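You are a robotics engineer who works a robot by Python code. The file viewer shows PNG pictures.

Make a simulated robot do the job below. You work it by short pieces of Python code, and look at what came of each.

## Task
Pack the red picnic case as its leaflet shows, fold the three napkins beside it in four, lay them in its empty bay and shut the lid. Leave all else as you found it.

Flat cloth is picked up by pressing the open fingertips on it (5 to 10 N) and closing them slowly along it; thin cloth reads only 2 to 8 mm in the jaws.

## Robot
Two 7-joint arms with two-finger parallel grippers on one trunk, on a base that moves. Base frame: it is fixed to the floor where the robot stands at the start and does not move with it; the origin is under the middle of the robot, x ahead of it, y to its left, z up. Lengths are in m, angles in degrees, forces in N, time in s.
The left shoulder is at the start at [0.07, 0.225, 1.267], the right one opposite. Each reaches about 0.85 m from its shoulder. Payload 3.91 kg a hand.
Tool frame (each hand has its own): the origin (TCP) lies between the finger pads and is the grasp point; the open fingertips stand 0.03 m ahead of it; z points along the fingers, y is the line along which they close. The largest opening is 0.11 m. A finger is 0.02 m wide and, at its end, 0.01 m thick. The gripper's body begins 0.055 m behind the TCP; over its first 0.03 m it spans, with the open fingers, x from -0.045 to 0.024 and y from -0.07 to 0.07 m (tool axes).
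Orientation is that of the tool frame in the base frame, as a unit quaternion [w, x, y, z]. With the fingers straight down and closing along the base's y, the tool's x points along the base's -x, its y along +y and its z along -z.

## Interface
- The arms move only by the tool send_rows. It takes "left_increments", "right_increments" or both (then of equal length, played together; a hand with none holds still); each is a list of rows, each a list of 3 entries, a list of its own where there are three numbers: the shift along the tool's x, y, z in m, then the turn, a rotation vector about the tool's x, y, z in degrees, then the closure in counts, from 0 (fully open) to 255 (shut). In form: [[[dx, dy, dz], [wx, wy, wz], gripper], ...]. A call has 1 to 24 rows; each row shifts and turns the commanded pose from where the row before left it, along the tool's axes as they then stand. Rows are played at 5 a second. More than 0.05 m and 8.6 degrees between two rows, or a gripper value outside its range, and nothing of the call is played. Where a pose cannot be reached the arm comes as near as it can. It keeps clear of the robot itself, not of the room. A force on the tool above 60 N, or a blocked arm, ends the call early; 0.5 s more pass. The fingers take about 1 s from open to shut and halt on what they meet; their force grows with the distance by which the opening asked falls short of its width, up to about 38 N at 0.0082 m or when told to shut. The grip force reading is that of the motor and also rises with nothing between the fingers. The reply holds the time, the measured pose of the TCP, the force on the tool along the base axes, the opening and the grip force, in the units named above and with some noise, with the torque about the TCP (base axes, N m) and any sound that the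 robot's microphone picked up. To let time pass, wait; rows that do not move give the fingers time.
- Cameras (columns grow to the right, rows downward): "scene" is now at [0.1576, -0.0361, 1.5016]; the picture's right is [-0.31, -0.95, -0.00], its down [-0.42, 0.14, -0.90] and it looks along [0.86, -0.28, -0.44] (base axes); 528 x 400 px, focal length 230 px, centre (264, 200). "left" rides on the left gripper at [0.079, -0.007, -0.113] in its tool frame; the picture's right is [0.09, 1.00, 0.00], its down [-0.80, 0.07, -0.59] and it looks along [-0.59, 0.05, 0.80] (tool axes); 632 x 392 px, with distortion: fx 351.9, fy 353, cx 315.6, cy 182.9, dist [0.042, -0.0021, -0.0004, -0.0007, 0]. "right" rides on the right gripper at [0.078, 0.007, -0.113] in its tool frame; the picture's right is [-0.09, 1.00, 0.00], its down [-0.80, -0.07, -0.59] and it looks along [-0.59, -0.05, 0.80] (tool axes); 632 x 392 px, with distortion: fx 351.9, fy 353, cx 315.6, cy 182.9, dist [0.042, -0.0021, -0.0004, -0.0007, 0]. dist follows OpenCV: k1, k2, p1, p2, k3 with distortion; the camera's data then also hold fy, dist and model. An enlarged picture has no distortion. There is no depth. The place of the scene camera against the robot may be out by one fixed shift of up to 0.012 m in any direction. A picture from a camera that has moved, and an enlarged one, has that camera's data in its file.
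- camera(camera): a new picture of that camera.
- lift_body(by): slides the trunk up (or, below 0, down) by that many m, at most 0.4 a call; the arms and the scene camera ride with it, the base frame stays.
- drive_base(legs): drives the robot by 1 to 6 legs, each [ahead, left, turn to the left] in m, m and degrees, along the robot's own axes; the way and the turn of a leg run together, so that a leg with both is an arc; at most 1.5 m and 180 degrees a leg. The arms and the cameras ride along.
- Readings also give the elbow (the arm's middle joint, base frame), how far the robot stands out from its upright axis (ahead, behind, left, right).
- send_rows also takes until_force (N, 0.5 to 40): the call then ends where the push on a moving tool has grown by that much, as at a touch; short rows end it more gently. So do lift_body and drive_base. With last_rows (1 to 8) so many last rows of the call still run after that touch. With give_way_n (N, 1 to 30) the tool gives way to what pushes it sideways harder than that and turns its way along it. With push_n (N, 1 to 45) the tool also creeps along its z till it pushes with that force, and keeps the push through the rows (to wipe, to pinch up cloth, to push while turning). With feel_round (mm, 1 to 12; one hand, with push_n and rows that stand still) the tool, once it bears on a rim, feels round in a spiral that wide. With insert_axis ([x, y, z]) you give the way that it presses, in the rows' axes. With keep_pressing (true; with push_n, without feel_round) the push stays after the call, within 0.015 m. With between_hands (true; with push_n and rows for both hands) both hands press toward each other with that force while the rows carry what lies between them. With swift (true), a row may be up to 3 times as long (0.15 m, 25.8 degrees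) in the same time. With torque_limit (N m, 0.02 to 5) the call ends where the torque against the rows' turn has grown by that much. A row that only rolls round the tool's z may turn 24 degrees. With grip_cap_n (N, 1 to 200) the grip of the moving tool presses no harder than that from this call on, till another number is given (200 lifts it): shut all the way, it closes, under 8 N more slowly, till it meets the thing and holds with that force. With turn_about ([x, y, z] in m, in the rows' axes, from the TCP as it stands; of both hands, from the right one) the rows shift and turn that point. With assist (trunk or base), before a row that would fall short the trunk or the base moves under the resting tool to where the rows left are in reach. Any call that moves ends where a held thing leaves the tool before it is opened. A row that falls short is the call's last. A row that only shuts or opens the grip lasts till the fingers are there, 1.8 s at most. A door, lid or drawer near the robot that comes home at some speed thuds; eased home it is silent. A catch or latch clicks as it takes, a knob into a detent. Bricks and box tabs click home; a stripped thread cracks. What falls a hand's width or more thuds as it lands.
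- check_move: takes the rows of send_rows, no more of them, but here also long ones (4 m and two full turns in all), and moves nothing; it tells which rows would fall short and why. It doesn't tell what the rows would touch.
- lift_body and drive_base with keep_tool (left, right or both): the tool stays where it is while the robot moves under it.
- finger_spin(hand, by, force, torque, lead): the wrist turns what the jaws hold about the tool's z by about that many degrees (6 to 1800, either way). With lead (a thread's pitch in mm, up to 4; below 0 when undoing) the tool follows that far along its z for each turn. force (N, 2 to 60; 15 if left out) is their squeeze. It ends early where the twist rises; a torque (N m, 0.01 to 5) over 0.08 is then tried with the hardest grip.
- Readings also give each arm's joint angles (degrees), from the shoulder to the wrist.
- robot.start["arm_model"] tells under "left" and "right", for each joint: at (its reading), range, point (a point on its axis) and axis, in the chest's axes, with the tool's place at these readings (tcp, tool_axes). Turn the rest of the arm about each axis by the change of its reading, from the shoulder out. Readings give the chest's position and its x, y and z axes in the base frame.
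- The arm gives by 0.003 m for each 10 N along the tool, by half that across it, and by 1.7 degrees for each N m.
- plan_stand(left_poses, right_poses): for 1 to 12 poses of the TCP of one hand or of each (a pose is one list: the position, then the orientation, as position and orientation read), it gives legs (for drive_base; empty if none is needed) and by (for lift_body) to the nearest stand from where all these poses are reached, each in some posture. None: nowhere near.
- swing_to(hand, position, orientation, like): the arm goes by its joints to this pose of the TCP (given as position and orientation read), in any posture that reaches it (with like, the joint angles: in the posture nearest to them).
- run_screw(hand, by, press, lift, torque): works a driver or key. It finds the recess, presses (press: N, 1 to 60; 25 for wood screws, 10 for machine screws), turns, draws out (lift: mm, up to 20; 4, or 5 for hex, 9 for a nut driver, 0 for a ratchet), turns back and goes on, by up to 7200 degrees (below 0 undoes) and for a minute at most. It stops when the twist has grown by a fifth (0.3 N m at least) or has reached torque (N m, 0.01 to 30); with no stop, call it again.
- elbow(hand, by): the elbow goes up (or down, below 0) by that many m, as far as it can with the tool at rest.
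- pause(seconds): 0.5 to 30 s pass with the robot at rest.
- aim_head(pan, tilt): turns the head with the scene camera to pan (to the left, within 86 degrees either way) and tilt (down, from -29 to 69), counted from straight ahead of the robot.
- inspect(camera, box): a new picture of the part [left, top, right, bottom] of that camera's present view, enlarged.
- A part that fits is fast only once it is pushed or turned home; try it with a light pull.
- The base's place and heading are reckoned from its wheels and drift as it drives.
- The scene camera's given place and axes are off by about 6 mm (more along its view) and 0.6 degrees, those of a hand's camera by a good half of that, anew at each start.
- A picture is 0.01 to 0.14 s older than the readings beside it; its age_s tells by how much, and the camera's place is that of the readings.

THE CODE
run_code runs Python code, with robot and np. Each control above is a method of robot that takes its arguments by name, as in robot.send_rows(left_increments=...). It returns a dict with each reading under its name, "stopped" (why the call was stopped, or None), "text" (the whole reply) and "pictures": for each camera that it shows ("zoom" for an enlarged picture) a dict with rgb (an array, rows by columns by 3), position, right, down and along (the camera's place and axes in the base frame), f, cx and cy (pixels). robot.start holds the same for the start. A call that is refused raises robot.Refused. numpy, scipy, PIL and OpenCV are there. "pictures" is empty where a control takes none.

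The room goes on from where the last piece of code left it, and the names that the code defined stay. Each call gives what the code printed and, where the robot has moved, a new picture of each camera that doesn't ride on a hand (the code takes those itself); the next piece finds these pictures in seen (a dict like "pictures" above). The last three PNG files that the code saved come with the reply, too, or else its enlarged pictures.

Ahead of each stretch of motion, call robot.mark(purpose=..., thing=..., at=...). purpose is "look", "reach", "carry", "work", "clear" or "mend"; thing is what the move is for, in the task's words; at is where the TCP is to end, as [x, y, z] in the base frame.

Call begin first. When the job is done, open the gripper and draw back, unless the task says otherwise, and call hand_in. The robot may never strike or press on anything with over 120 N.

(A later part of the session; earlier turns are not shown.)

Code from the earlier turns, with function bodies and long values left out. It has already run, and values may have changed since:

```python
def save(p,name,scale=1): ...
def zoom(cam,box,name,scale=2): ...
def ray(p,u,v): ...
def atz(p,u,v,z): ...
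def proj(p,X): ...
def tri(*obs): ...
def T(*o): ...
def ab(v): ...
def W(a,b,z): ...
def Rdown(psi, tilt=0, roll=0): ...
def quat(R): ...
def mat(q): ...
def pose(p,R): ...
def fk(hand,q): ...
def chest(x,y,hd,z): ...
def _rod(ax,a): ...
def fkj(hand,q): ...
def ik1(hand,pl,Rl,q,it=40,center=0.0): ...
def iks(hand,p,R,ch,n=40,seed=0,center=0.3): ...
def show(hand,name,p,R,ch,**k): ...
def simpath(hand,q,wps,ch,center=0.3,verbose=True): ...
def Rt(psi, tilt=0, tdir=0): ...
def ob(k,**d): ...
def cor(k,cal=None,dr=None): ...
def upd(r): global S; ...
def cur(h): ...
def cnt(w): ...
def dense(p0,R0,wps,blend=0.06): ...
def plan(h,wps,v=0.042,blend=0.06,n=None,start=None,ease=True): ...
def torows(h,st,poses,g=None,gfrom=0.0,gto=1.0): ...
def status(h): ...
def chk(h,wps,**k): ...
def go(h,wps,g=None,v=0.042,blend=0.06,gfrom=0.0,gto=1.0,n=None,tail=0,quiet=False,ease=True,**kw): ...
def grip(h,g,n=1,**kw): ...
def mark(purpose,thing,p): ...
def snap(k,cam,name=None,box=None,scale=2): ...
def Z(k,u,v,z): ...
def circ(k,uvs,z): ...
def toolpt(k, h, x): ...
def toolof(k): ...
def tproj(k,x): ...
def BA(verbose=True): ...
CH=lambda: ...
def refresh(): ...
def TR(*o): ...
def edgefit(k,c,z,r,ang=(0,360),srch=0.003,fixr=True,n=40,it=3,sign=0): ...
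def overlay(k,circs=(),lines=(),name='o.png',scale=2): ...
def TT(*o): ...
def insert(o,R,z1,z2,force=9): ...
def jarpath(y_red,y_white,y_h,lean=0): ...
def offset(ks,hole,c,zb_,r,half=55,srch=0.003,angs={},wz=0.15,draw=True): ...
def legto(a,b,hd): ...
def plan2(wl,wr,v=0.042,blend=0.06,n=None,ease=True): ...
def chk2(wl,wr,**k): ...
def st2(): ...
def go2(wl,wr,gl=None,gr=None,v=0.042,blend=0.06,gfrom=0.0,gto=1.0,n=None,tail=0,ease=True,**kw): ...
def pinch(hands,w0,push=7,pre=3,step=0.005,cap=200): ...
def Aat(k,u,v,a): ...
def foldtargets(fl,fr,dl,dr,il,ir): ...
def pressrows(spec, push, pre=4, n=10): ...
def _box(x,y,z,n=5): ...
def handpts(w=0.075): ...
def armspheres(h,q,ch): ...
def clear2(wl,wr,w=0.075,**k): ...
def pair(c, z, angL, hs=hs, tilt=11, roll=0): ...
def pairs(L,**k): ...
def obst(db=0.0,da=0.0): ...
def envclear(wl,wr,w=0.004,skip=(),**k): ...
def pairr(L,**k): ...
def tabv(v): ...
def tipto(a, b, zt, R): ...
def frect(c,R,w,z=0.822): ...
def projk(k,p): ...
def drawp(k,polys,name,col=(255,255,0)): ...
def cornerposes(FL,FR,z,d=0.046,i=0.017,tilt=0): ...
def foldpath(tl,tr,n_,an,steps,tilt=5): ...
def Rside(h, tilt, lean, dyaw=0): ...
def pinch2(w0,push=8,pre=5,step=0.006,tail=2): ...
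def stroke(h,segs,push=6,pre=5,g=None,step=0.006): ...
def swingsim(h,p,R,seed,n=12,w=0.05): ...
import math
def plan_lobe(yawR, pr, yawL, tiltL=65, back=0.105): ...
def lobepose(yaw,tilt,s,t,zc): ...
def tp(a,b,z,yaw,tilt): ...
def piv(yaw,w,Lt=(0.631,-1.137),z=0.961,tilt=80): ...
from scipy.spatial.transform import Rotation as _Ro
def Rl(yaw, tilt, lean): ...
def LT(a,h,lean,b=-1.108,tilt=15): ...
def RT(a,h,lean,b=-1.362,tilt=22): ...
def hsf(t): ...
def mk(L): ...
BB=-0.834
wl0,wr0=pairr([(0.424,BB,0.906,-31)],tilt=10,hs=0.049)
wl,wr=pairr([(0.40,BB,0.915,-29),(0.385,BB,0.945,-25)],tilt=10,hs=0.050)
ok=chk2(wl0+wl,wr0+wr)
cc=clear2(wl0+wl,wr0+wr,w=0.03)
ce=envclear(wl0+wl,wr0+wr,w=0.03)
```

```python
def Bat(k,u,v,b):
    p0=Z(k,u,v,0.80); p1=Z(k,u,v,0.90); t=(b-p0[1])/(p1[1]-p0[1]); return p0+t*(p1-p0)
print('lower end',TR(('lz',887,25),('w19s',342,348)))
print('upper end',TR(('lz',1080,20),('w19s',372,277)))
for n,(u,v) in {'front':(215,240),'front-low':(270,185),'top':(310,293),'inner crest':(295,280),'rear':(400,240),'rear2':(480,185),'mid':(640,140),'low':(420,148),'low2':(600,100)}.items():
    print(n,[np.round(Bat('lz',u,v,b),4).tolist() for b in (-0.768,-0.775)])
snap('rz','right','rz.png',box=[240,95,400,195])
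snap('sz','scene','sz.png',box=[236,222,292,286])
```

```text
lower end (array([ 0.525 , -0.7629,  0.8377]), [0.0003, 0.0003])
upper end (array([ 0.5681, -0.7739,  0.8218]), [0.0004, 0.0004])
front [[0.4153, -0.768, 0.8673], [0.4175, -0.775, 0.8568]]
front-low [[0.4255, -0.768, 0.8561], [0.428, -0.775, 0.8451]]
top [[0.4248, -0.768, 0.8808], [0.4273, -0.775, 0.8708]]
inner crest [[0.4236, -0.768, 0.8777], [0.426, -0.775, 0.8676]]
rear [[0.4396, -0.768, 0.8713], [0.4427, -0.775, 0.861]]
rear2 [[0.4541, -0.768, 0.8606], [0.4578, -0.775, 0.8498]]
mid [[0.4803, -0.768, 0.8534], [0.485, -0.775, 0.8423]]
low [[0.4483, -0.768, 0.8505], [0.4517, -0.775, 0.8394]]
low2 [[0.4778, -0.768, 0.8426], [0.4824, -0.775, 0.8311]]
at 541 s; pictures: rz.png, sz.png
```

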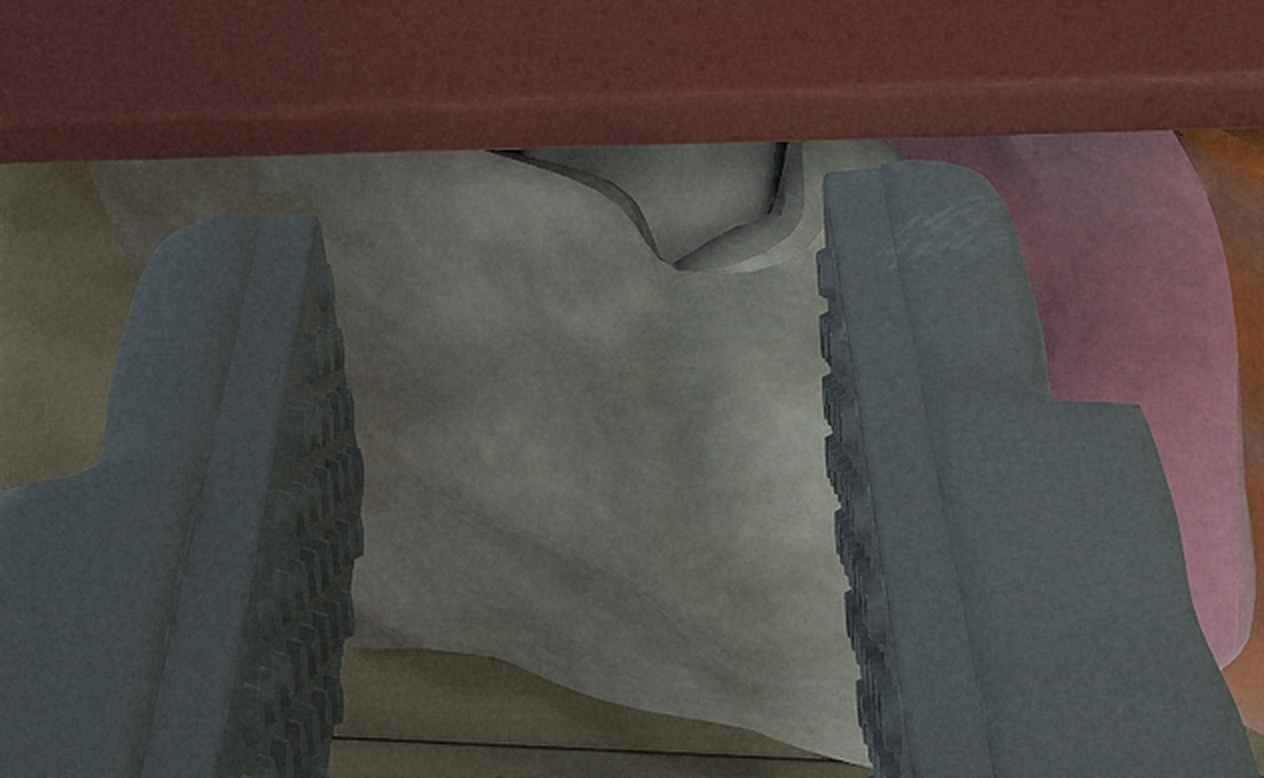

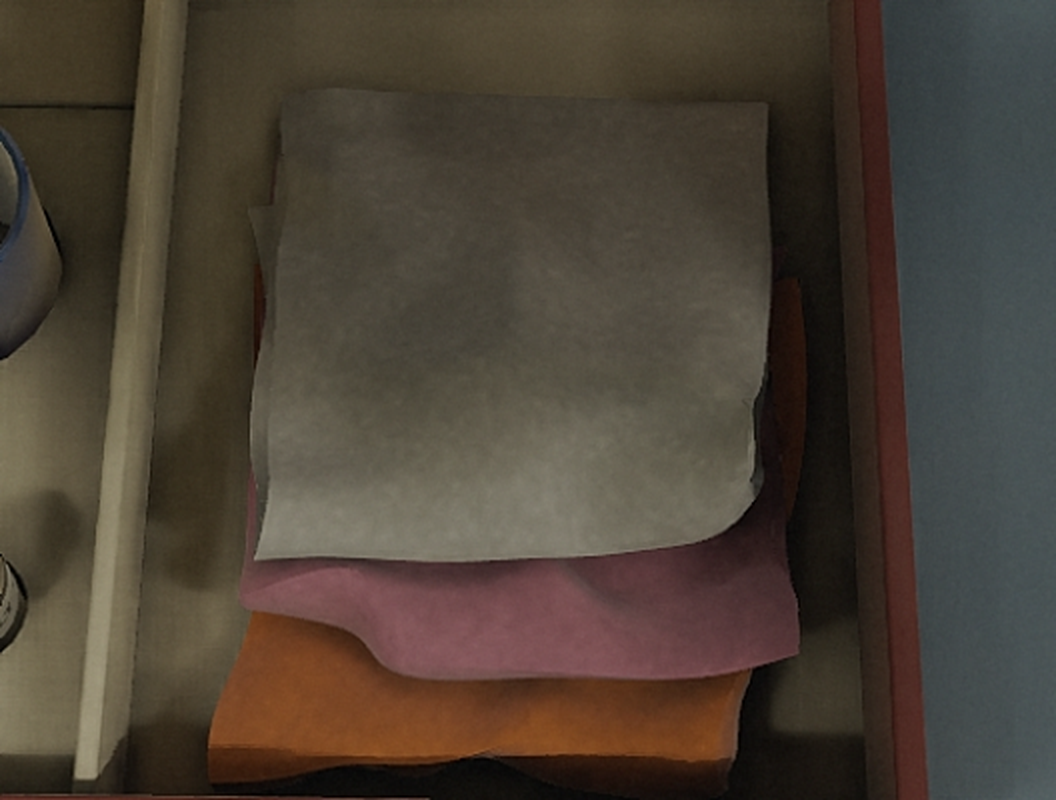

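```python
print('right top',TR(('rz',677,268),('sz',748,470)),TR(('rz',677,268),('sz',752,440)), TR(('rz',677,268),('sz',745,490)))
print('right front',TR(('rz',800,215),('sz',745,510)),TR(('rz',800,150),('sz',760,500)))
for n,(u,v) in {'top':(677,268),'front':(800,215),'rear':(610,190),'rear2':(490,152)}.items():
    print(n,[np.round(Bat('rz',u,v,b),4).tolist() for b in (-0.895,-0.902,-0.909)])
print([np.round(Z('sz',u,v,0.868),4).tolist() for u,v in [(257,558),(450,561),(620,553),(720,535)]])
print('left cam silhouette', [np.round(Bat('lz',u,v,b),4).tolist() for u,v,b in [(221,450,-0.83),(225,600,-0.86),(248,750,-0.89)]])
print(Z('sz',767,103,0.835),Z('sz',767,103,0.85), Bat('w19l',718,222,-0.915))
```

```text
right top (array([ 0.4431, -0.9016,  0.8751]), [0.0085, 0.0085]) (array([ 0.4467, -0.9024,  0.8765]), [0.0047, 0.0047]) (array([ 0.4408, -0.9011,  0.8742]), [0.0111, 0.0111])
right front (array([ 0.4326, -0.9004,  0.8645]), [0.0055, 0.0055]) (array([ 0.4352, -0.9049,  0.8576]), [0.0034, 0.0034])
top [[0.4551, -0.895, 0.8689], [0.4515, -0.902, 0.8769], [0.448, -0.909, 0.8849]]
front [[0.4404, -0.895, 0.8593], [0.4373, -0.902, 0.8676], [0.4343, -0.909, 0.8759]]
rear [[0.4683, -0.895, 0.8526], [0.4644, -0.902, 0.8611], [0.4605, -0.909, 0.8696]]
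rear2 [[0.4885, -0.895, 0.8432], [0.4839, -0.902, 0.852], [0.4794, -0.909, 0.8609]]
[[0.4146, -0.7718, 0.868], [0.4133, -0.8221, 0.868], [0.4149, -0.8664, 0.868], [0.4193, -0.8928, 0.868]]
left cam silhouette [[0.4221, -0.83, 0.8315], [0.4212, -0.86, 0.8336], [0.4228, -0.89, 0.8406]]
[ 0.5576 -0.9149  0.835 ] [ 0.5507 -0.9135  0.85  ] [ 0.561  -0.915   0.8286]
at 541 s; pictures: none, as the robot has not moved
```

```python
def LTz(a,b,z,lean,tilt=6):
    R=Rl(-90,tilt,lean); return (W(a,b,z)-0.03*R[:,2],R)
wl=[LTz(0.433,-0.825,0.94,-3,8),LTz(0.434,-0.836,0.884,0)]
wfin=wl+[LTz(0.434,-0.836,0.866,0),LTz(0.398,-0.836,0.873,-42)]
print(chk('left',wfin)['text']); print(clear2(wfin,[cur('right')],w=0.05), envclear(wfin,[cur('right')],w=0.02))
mark('mend','white napkin (even the second fold)',wfin[2][0])
r=go('left',wl,g=cnt(0.052),gto=0.6,n=9)
snap('x1l','left','x1l.png'); snap('x1r','right','x1r.png',box=[240,95,400,195]); snap('x1s','scene','x1s.png',box=[236,222,292,286])
```

```text
check: 13 every row is in reach
every row is in reach
clearance hand-hand, arm-arm, hand-arm: [0.1303 0.16   0.1076] at [9 4 7] of 13 {'left': [59, 7, -139, 97, -7, -75, 57], 'right': [57, 74, -97, 133, -41, -36, 46]}
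near: {('left', 'front wall'): (0.0024, 12)}
0.10762757410645747 0.0024
left t 544.0 pos [ 0.434  -0.8327  0.9132] F [0.4, 0.7, 2.4] w 0.0531 gf 0.0 q [60.1, 16.9, -105.0, 85.8, -57.5, -24.4, 63.9] E [ 0.393 -0.542  1.293] stop None
    ["left joints allow a turn about the tool's z of: [260.0, -270.0]"]
    err mm [-0.   0.1 -0.6] deg 0.23
at 544 s; pictures: scene, x1l.png, x1r.png, x1s.png
```

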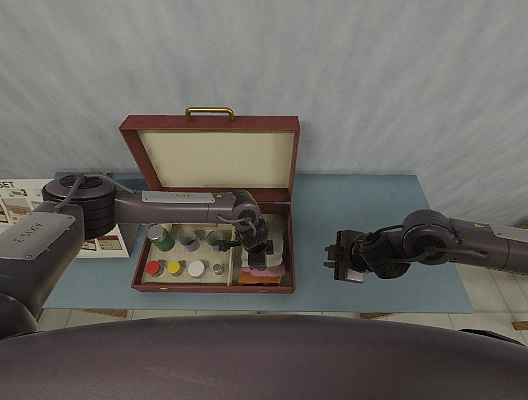

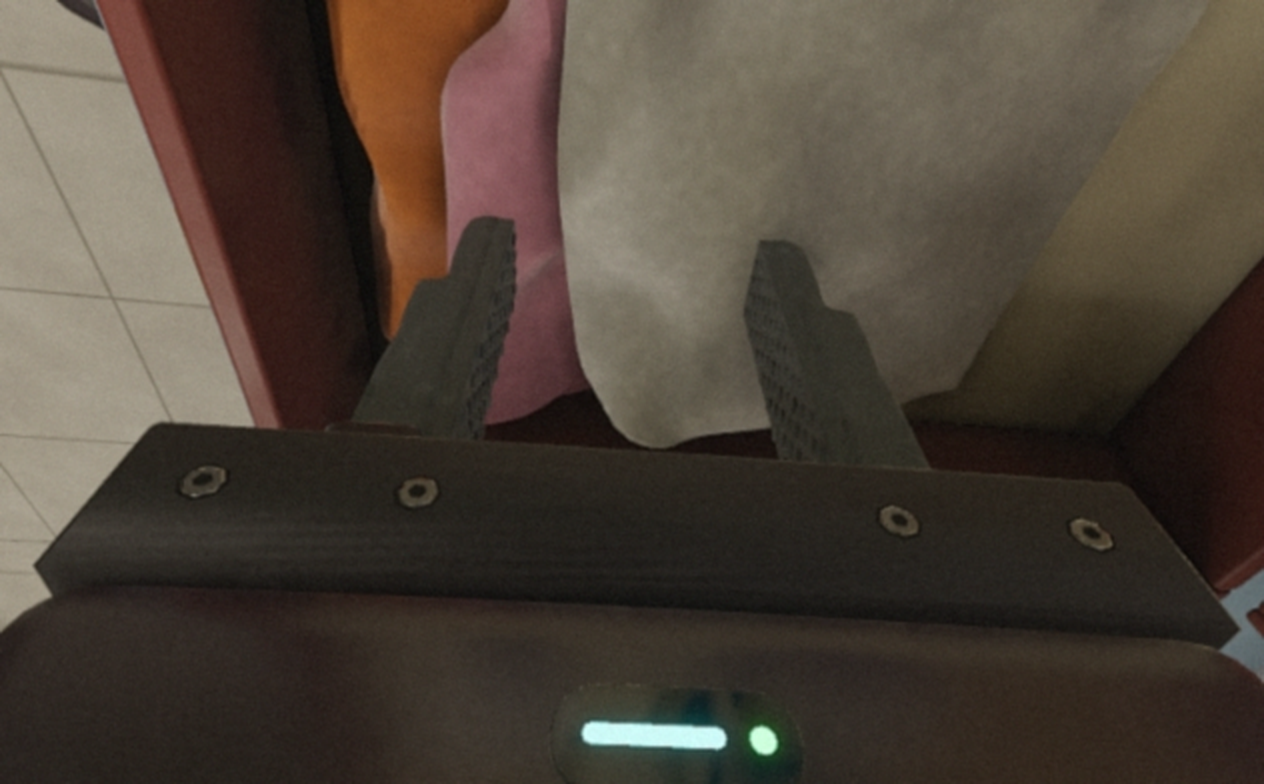

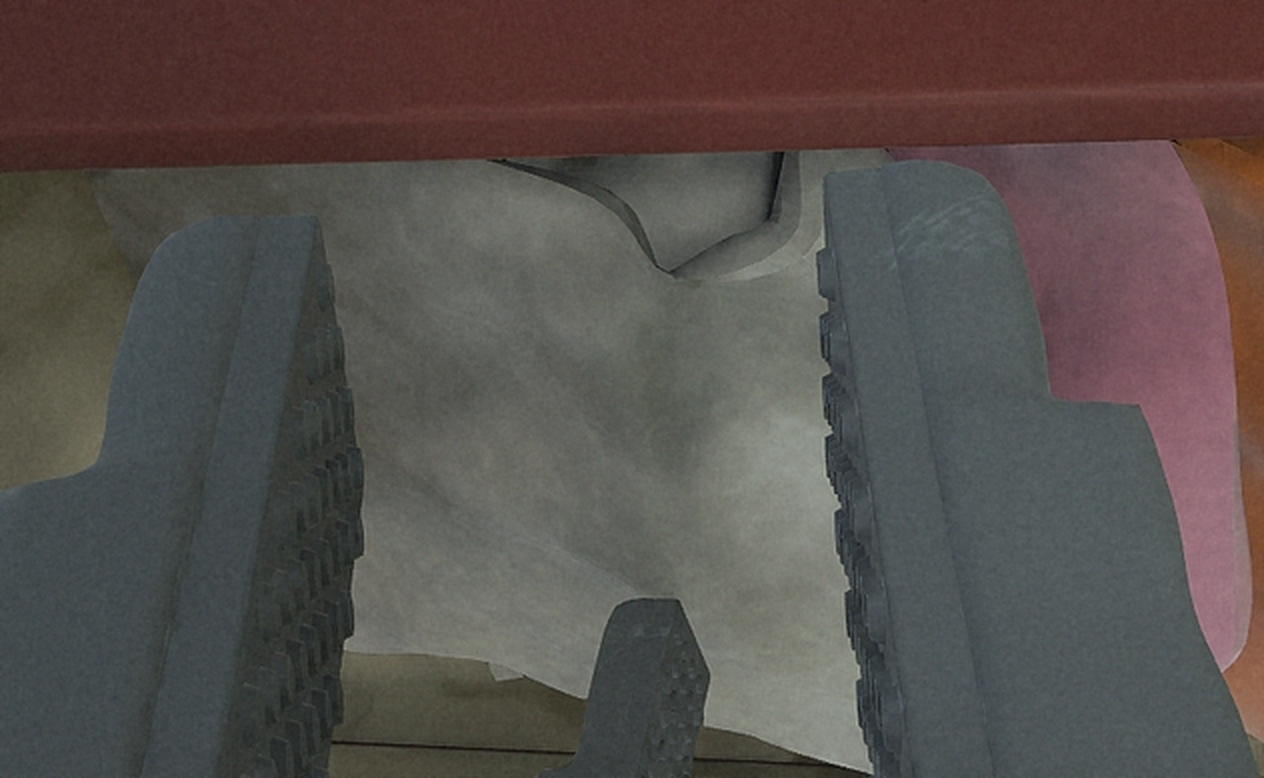

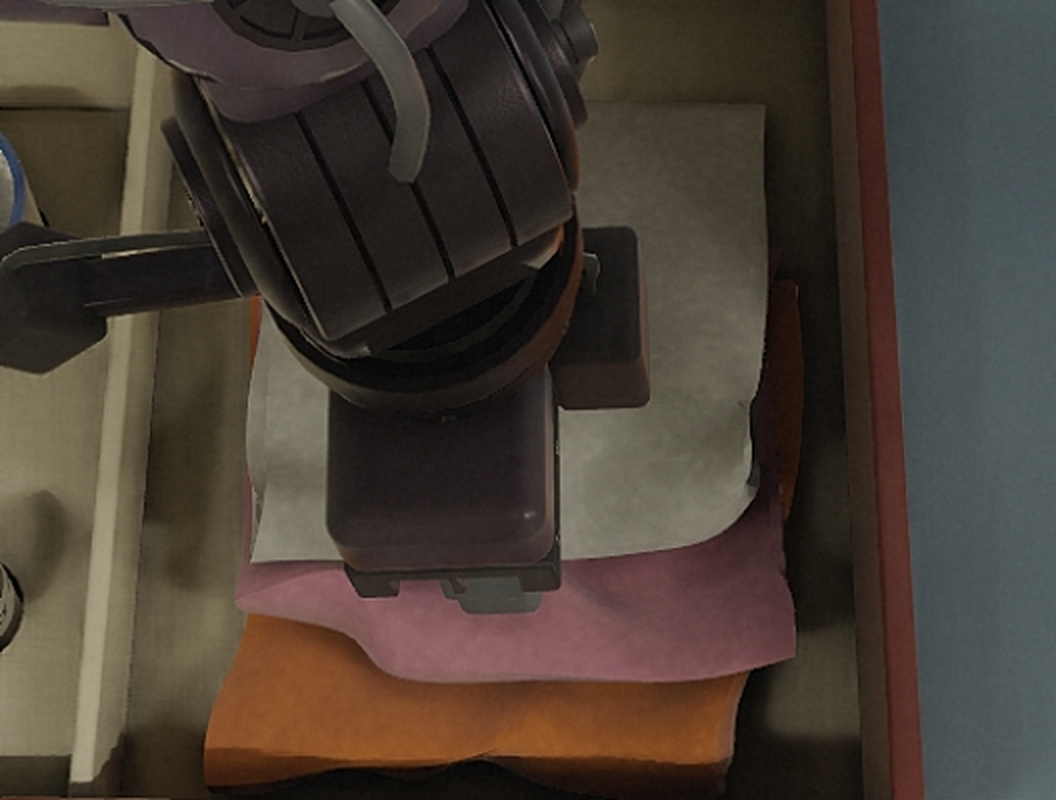

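```python
print('pink crease',TR(('x1l',545,262),('x1s',580,572)),TR(('x1l',525,277),('x1s',610,603)))
print('pink front',TR(('x1l',445,90),('x1s',390,665)))
for z in (0.85,0.856,0.862,0.868): print(z,Z('x1l',561,200,z),Z('sz',480,561,z))
for lean,a in [(-25,0.402),(-28,0.404),(-22,0.40)]:
    wfin=[LTz(0.434,-0.836,0.86,0),LTz(a,-0.836,0.866,lean)]
    print(lean,chk('left',wfin)['text'], envclear(wfin,[cur('right')],w=0.025))
```

```text
pink crease (array([ 0.4123, -0.8562,  0.8553]), [0.0021, 0.0021]) (array([ 0.4058, -0.8643,  0.8511]), [0.0015, 0.0015])
pink front (array([ 0.3891, -0.8078,  0.862 ]), [0.0002, 0.0002])
0.85 [ 0.4142 -0.8387  0.85  ] [ 0.4183 -0.8296  0.85  ]
0.856 [ 0.4145 -0.8353  0.856 ] [ 0.4166 -0.8297  0.856 ]
0.862 [ 0.4149 -0.8319  0.862 ] [ 0.4149 -0.8298  0.862 ]
0.868 [ 0.4153 -0.8286  0.868 ] [ 0.4132 -0.8299  0.868 ]
check: 6 every row is in reach
near: {('left', 'front wall'): (0.011, 5)}
-25 every row is in reach 0.011
check: 6 every row is in reach
near: {('left', 'front wall'): (0.0086, 5)}
-28 every row is in reach 0.0086
check: 5 every row is in reach
near: {('left', 'front wall'): (0.0135, 4)}
-22 every row is in reach 0.0135
at 544 s; pictures: scene
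```

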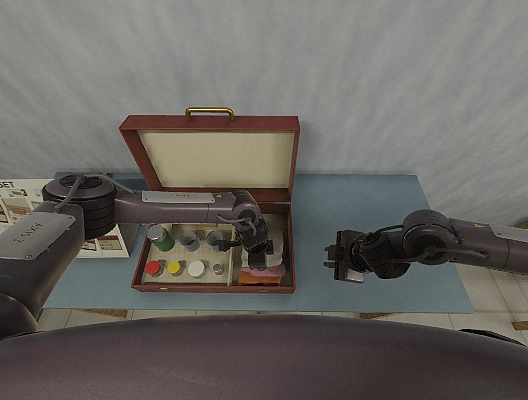

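```python
mark('mend','white napkin (even the second fold)',LTz(0.402,-0.836,0.866,-22)[0])
r=go('left',[LTz(0.435,-0.836,0.861,0)],n=3)
r=go('left',[LTz(0.420,-0.836,0.861,0)],g=255,n=7,tail=1,ease=False)
snap('x2l','left','x2l.png'); snap('x2r','right','x2r.png',box=[240,95,400,195]); snap('x2s','scene','x2s.png',box=[236,222,292,286])
```

```text
left t 544.9 pos [ 0.4348 -0.8332  0.8914] F [0.4, 0.6, 1.4] w 0.0531 gf 0.1 q [58.1, 15.6, -106.0, 81.6, -54.5, -24.1, 61.0] E [ 0.388 -0.548  1.283] stop None
    ["left joints allow a turn about the tool's z of: [260.0, -260.0]"]
    err mm [-0.2 -0.4  0.6] deg 0.18
left t 546.7 pos [ 0.4201 -0.8325  0.8907] F [2.0, 0.6, 1.3] w 0.0021 gf 28.4 q [57.3, 16.4, -106.3, 84.0, -54.4, -25.7, 62.1] E [ 0.386 -0.544  1.28 ] stop None
    ["left joints allow a turn about the tool's z of: [260.0, -260.0]"]
    err mm [ 0.1  0.3 -0.1] deg 0.24
at 547 s; pictures: scene, x2l.png, x2r.png, x2s.png
```

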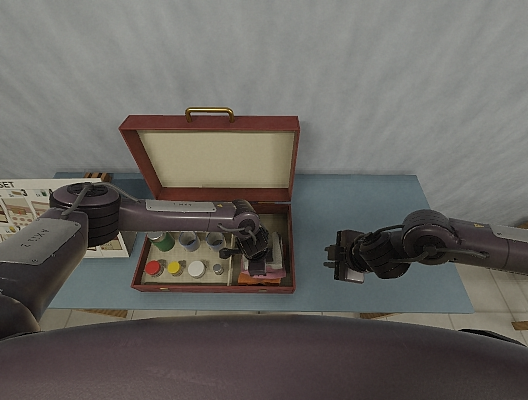

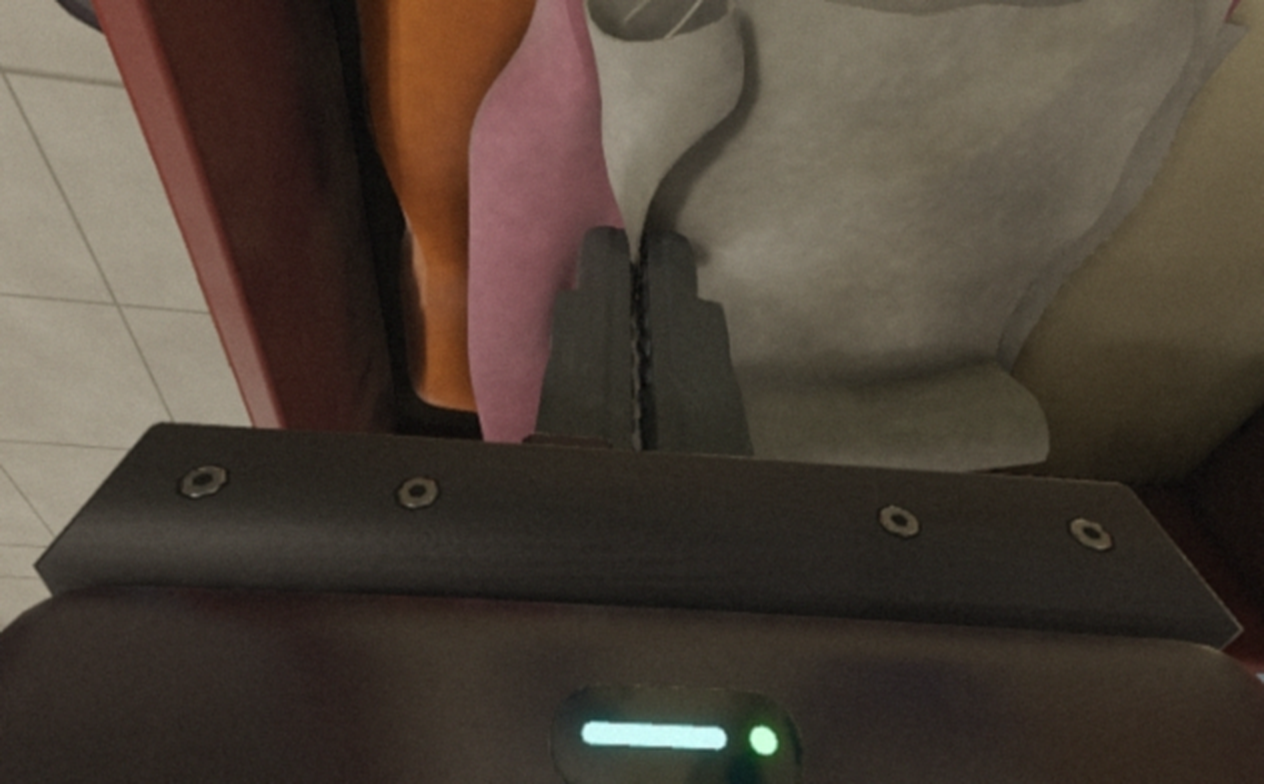

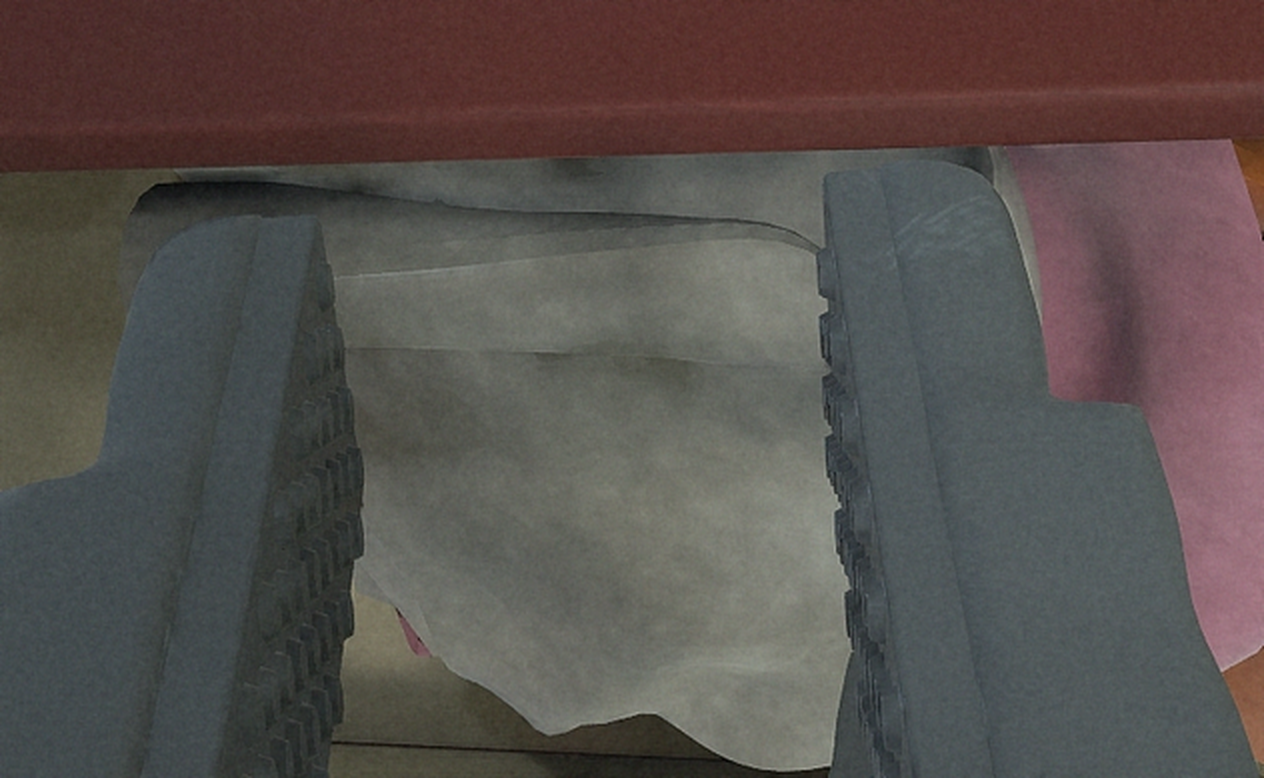

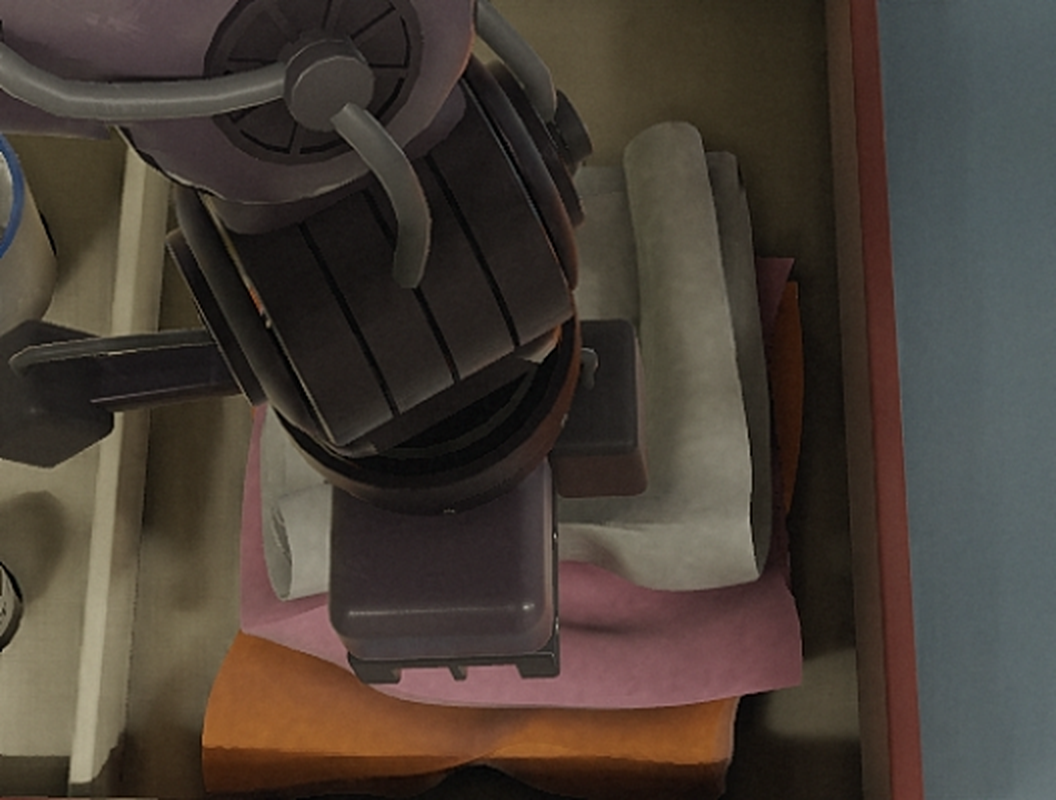

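```python
snap('x2lz','left','x2lz.png',box=[440,0,632,119])
snap('x2rf','right','x2rf.png')
print('left cam ends',Z('x2l',1196,8,0.85),Z('x2l',1246,28,0.84),Z('x2l',1002,362,0.85),Z('x2l',1047,445,0.88))
print('scene',Z('x2s',737,153,0.84),Z('x2s',600,168,0.845),TR(('x2s',690,125),('x2l',1047,445)))
```

```text
left cam ends [ 0.5178 -0.7763  0.85  ] [ 0.5371 -0.7813  0.84  ] [ 0.5222 -0.8638  0.85  ] [ 0.5212 -0.8635  0.88  ]
scene [ 0.5399 -0.9059  0.84  ] [ 0.5335 -0.8657  0.845 ] (array([ 0.5445, -0.891 ,  0.8538]), [0.0017, 0.0017])
at 547 s; pictures: x2lz.png, x2rf.png
```

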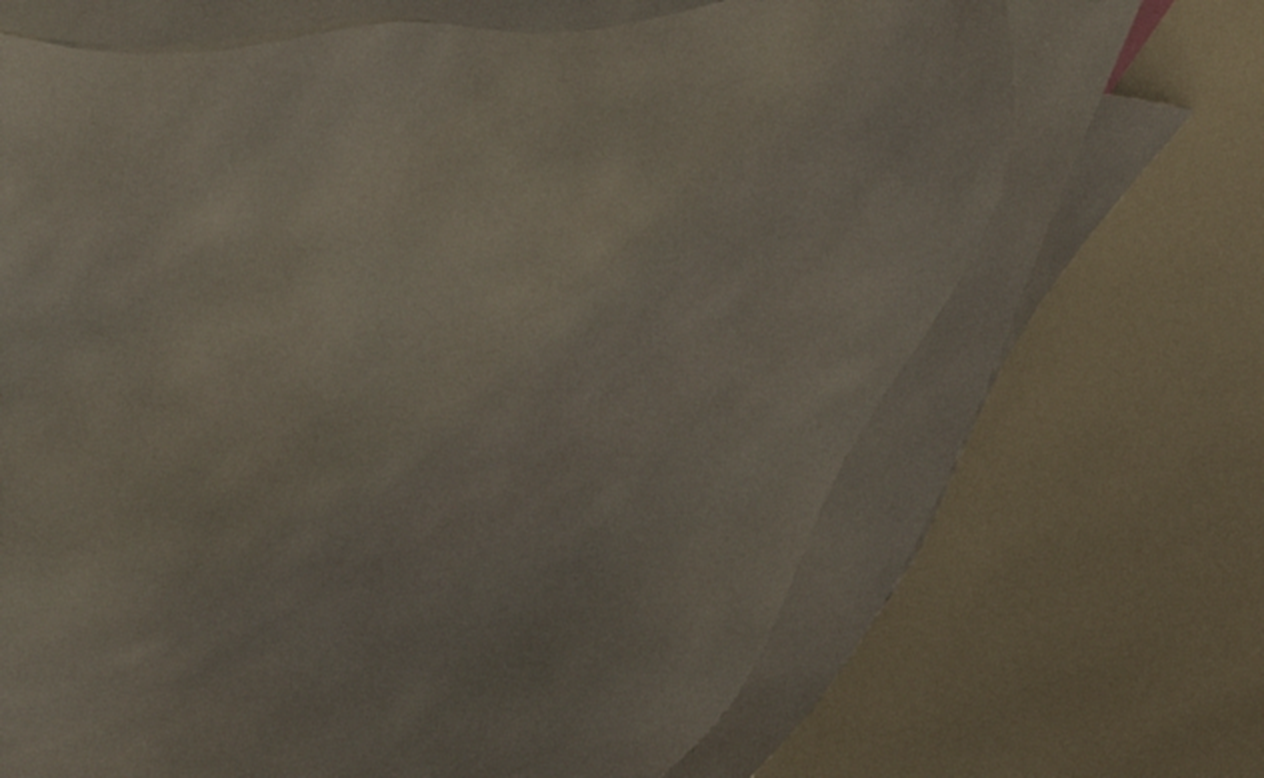

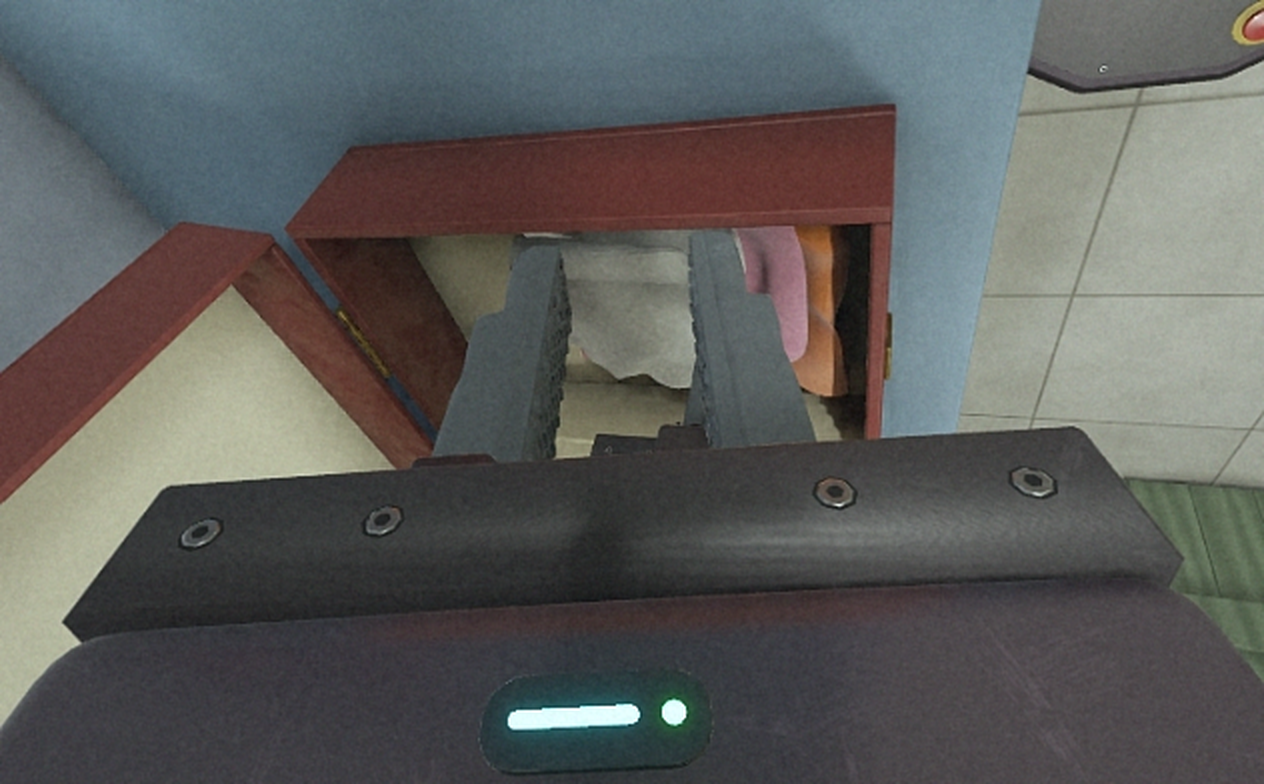

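```python
w1=[LTz(0.410,-0.836,0.865,-20)]
w2=[LTz(0.408,-0.836,0.867,-20)]
w3=[LTz(0.397,-0.834,0.90,-18),LTz(0.42,-0.76,1.0,-15,14)]
print(chk('left',w1+w2+w3)['text'], envclear(w1+w2+w3,[cur('right')],w=0.034))
mark('mend','white napkin (even the second fold)',w1[0][0])
r=go('left',w1,g=255,n=5)
mark('clear','white napkin',w3[-1][0])
r=go('left',w2,g=cnt(0.032),n=3,gto=0.6)
r=go('left',w3,n=8,blend=0.02)
snap('x3l','left','x3l.png'); snap('x3r','right','x3r.png',box=[240,95,400,195]); snap('x3s','scene','x3s.png',box=[236,222,292,286])
```

```text
check: 9 every row is in reach
near: {('left', 'front wall'): (0.0162, 3)}
every row is in reach 0.0162
left t 548.2 pos [ 0.4004 -0.8324  0.8928] F [2.1, 1.4, 1.6] w 0.0021 gf 28.9 q [57.0, 18.1, -117.3, 96.1, -36.6, -51.6, 61.8] E [ 0.381 -0.535  1.277] stop None
    ["left joints allow a turn about the tool's z of: [270.0, -270.0]"]
    err mm [ 0.6  0.4 -0.2] deg 0.51
left t 549.3 pos [ 0.3976 -0.8332  0.8954] F [1.7, 1.8, -0.5] w 0.0321 gf 0.0 q [57.0, 18.2, -117.1, 96.8, -37.3, -51.9, 61.9] E [ 0.381 -0.534  1.277] stop None
    ["left joints allow a turn about the tool's z of: [270.0, -270.0]"]
    err mm [-0.2 -0.4  0.4] deg 0.13
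left t 551.5 pos [ 0.4123 -0.752   1.028 ] F [0.9, 1.5, 0.1] w 0.0321 gf 0.1 q [71.3, 47.2, -109.3, 124.8, -46.2, -37.5, 60.2] E [ 0.346 -0.402  1.367] stop None
    ["left joints allow a turn about the tool's z of: [250.0, -120.0]"]
    err mm [-0.1  0.7 -0.1] deg 0.23
at 552 s; pictures: scene, x3l.png, x3r.png, x3s.png
```

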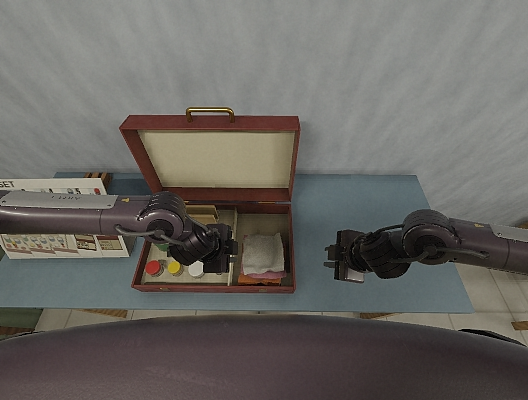

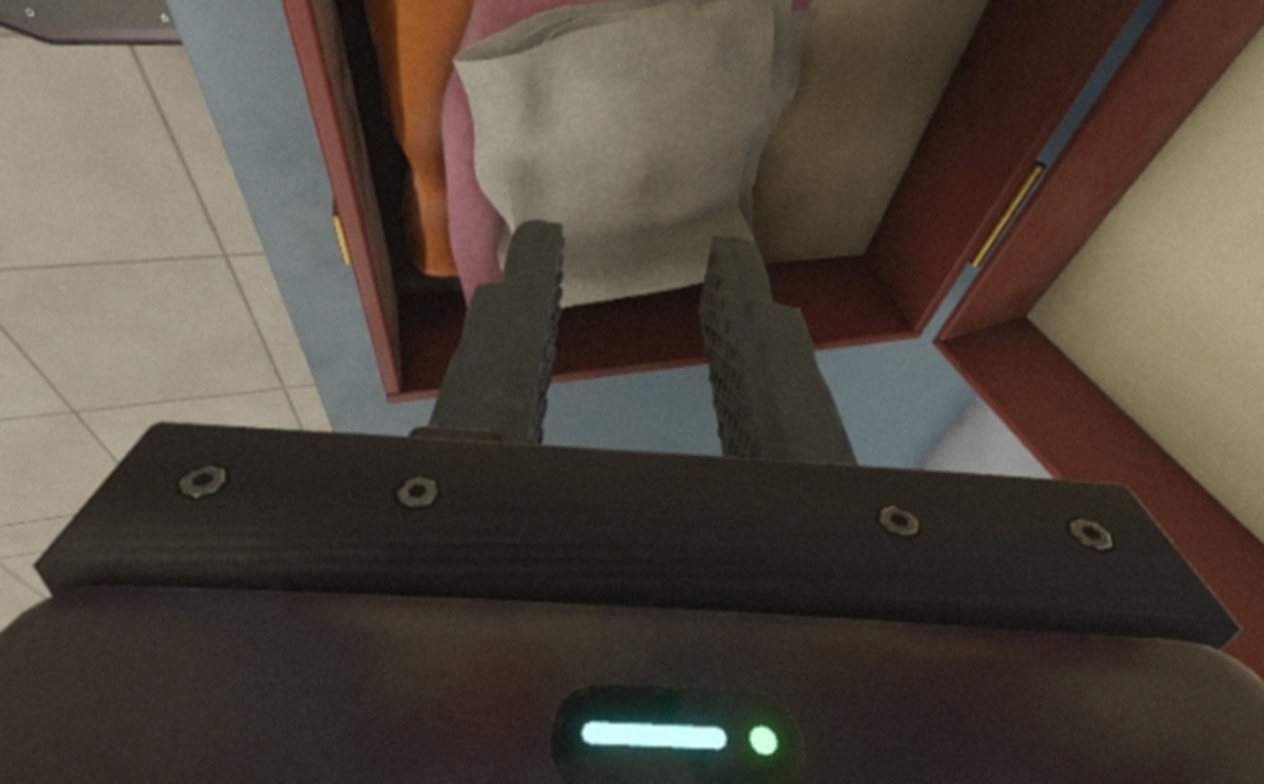

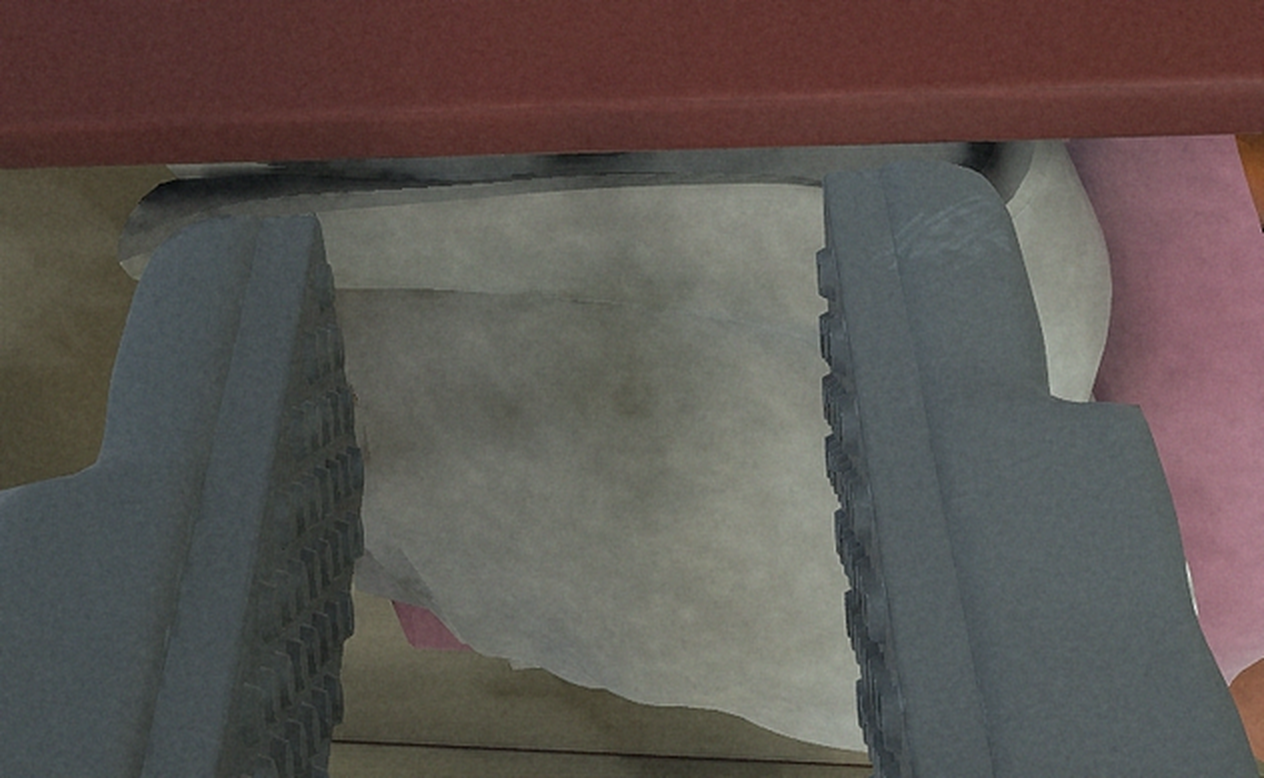

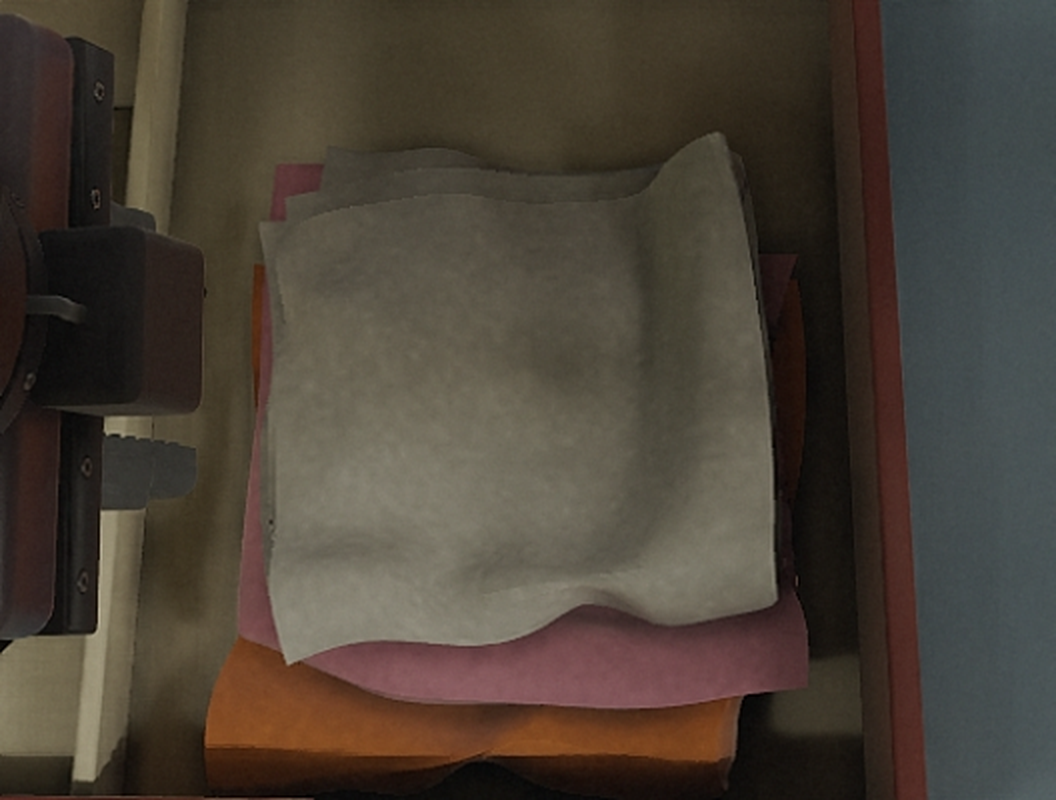

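```python
print('near-left',TR(('x3s',287,663),('x3l',453,60)))
print('far ends',[np.round(Z('x3s',u,v,0.845),3).tolist() for u,v in [(260,222),(287,196),(328,147)]])
print('roll far',TR(('x3s',715,133),('x3r',120,262)),'near right',Z('x3s',776,600,0.87))
print('roll top in left cam',[np.round(Bat('x3l',u,v,-0.90),3).tolist() for u,v in [(565,307),(690,287)]])
# handle from two stands
for k,pts in {'hz':[(268,475),(825,478),(245,318),(815,320),(530,316)]}.items():
    for u,v in pts: print(u,v,[np.round(Z(k,u,v,z),4).tolist() for z in (1.183,1.22)])
print(TR(('hz',268,475),('w0s',163,245)),TR(('hz',825,478),('w0s',250,246)))
print(TR(('hz',245,318),('w0s',154,223)),TR(('hz',815,320),('w0s',244,223)))
print('lid rim corners',TR(('cz',163,124),('w0s',14,261)),TR(('cz',853,129),('w0s',394,262)))
print('lid outer corners',TR(('cz',203,76),('w0s',52,235)),TR(('cz',846,81),('w0s',390,235)))
print('hinge L',Z('cz',365,407,0.894),Z('cz',427,407,0.894),'hinge R',Z('cz',694,410,0.894),Z('cz',756,410,0.894))
print({k:v for k,v in r.items() if 'stand' in k or 'chest' in k})
```

```text
near-left (array([ 0.3886, -0.7808,  0.8659]), [0.0002, 0.0002])
far ends [[0.518, -0.767, 0.845], [0.525, -0.775, 0.845], [0.541, -0.786, 0.845]]
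roll far (array([ 0.5358, -0.8975,  0.8657]), [0.0012, 0.0012]) near right [ 0.4019 -0.9067  0.87  ]
roll top in left cam [[0.429, -0.9, 0.877], [0.494, -0.9, 0.873]]
268 475 [[0.7378, -0.6366, 1.183], [0.6919, -0.654, 1.22]]
825 478 [[0.7353, -0.7567, 1.183], [0.6897, -0.7639, 1.22]]
245 318 [[0.791, -0.623, 1.183], [0.7406, -0.6415, 1.22]]
815 320 [[0.7887, -0.7512, 1.183], [0.7385, -0.7588, 1.22]]
530 316 [[0.7909, -0.687, 1.183], [0.7405, -0.7001, 1.22]]
(array([ 0.7309, -0.6397,  1.191 ]), [0.0019, 0.0019]) (array([ 0.732 , -0.7574,  1.1874]), [0.0013, 0.0013])
(array([ 0.7439, -0.6405,  1.2184]), [0.0006, 0.0006]) (array([ 0.7485, -0.7573,  1.2133]), [0.0006, 0.0006])
lid rim corners (array([ 0.7039, -0.451 ,  1.1924]), [0.0003, 0.0003]) (array([ 0.7284, -0.9518,  1.1613]), [0.0006, 0.0006])
lid outer corners (array([ 0.7766, -0.4503,  1.1773]), [0.0002, 0.0002]) (array([ 0.7603, -0.9468,  1.1816]), [0.0005, 0.0005])
hinge L [ 0.6497 -0.5052  0.894 ] [ 0.6491 -0.5654  0.894 ] hinge R [ 0.6427 -0.8249  0.894 ] [ 0.642 -0.885  0.894]
{'stands out': [0.38, 0.26, 0.5, 0.58], 'chest position': [0.3787, -0.747, 1.4425], 'chest axes': [[0.9306, 0.366, -0.0029], [-0.366, 0.9306, 0.0005], [0.0029, 0.0006, 1.0]]}
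at 552 s; pictures: none, as the robot has not moved
```

```python
HP=np.array([0.646,-0.70,0.894]); ang=math.radians(1.3)
hax=W(math.sin(ang),math.cos(ang),0)-W(0,0,0)
BAR0=np.array([0.741,-0.70,1.22])
def rot(v,deg): return _Ro.from_rotvec(hax*math.radians(deg)).as_matrix()@v
print(tabv(rot(np.array([0,0,1.0]),-10)))
def barat(th,B0=None):
    B0=BAR0 if B0 is None else B0
    return W(*HP)+rot(W(*B0)-W(*HP),-th)
def hpose(th,lean,tilt,s=0.015,B0=None,dn=0):
    R=rot(Rdown(-91.3,tilt),lean)
    return (barat(th,B0)+(s-0.03)*R[:,2]+dn*R[:,1],R)
def leanf(th): return -20-60*th/100
def tiltf(th): return 32+20*th/100
print(ab(barat(100)))
arc=[hpose(t,leanf(t),tiltf(t)) for t in range(0,101,10)]
preh=hpose(0,-20,32,s=-0.035)
mid=(W(0.58,-0.66,1.235),Rl(-90,26,-20))
def longrows(h,wps,g):
    p,R=cur(h); rows=[]
    for q,Q in wps:
        rows.append([(R.T@(q-p)).tolist(),np.degrees(_Ro.from_matrix(R.T@Q).as_rotvec()).tolist(),g]); p,R=q,Q
    return rows
res=robot.check_move(left_increments=longrows('left',[mid,preh]+arc,cnt(0.036))); print(res['text'])
clear2([mid,preh],[cur('right')]); print(envclear([mid,preh],[cur('right')],w=0.036))
print(ab(preh[0]), ab(arc[0][0]), ab(arc[-1][0]), tabv(arc[-1][1][:,2]))
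print(robot.start['arm_model']['left'])
```

```text
[-0.1736  0.0039  0.9848]
[ 0.3086 -0.6902  0.9309]
every row is in reach
clearance hand-hand, arm-arm, hand-arm: [0.2146 0.2369 0.2477] at [0 0 0] of 12 {'left': [96, 42, -92, 72, -61, 22, 30], 'right': [57, 74, -97, 133, -41, -36, 47]}
near: {}
0.0366
[ 0.7229 -0.6651  1.2718] [ 0.7368 -0.692   1.232 ] [ 0.2998 -0.6782  0.9325] [ 0.5883 -0.8016 -0.1069]
{'at': [146.28, -9.4, -132.87, 65.33, -73.4, 70.71, 152.4], 'range': [[-66.0, 170.0], [-23.0, 147.0], [-147.0, 147.0], [2.0, 144.0], [-84.0, 84.0], [-115.0, 115.0], [-172.0, 172.0]], 'point': [[0.0659, 0.1574, 0.0001], [0.0659, 0.2274, 0.0], [0.115, 0.2129, 0.074], [0.2394, 0.1644, 0.2373], [0.4397, -0.0392, 0.2312], [0.5027, -0.0066, 0.2068], [0.5031, -0.0067, 0.1518]], 'axis': [[0.0, -1.0, 0.0019], [-0.8336, 0.0011, 0.5524], [-0.545, 0.1618, -0.8227], [0.6723, 0.6706, -0.3135], [-0.2862, -0.1551, -0.9455], [-0.4621, 0.8868, -0.0056], [-0.0071, 0.0027, 1.0]], 'slides': [False, False, False, False, False, False, False], 'tcp': [0.504, -0.0071, 0.0168], 'tool_axes': [[-1.0, 0.0013, -0.0071], [0.0014, 1.0, -0.0026], [0.0071, -0.0027, -1.0]]}
at 552 s; pictures: scene
```

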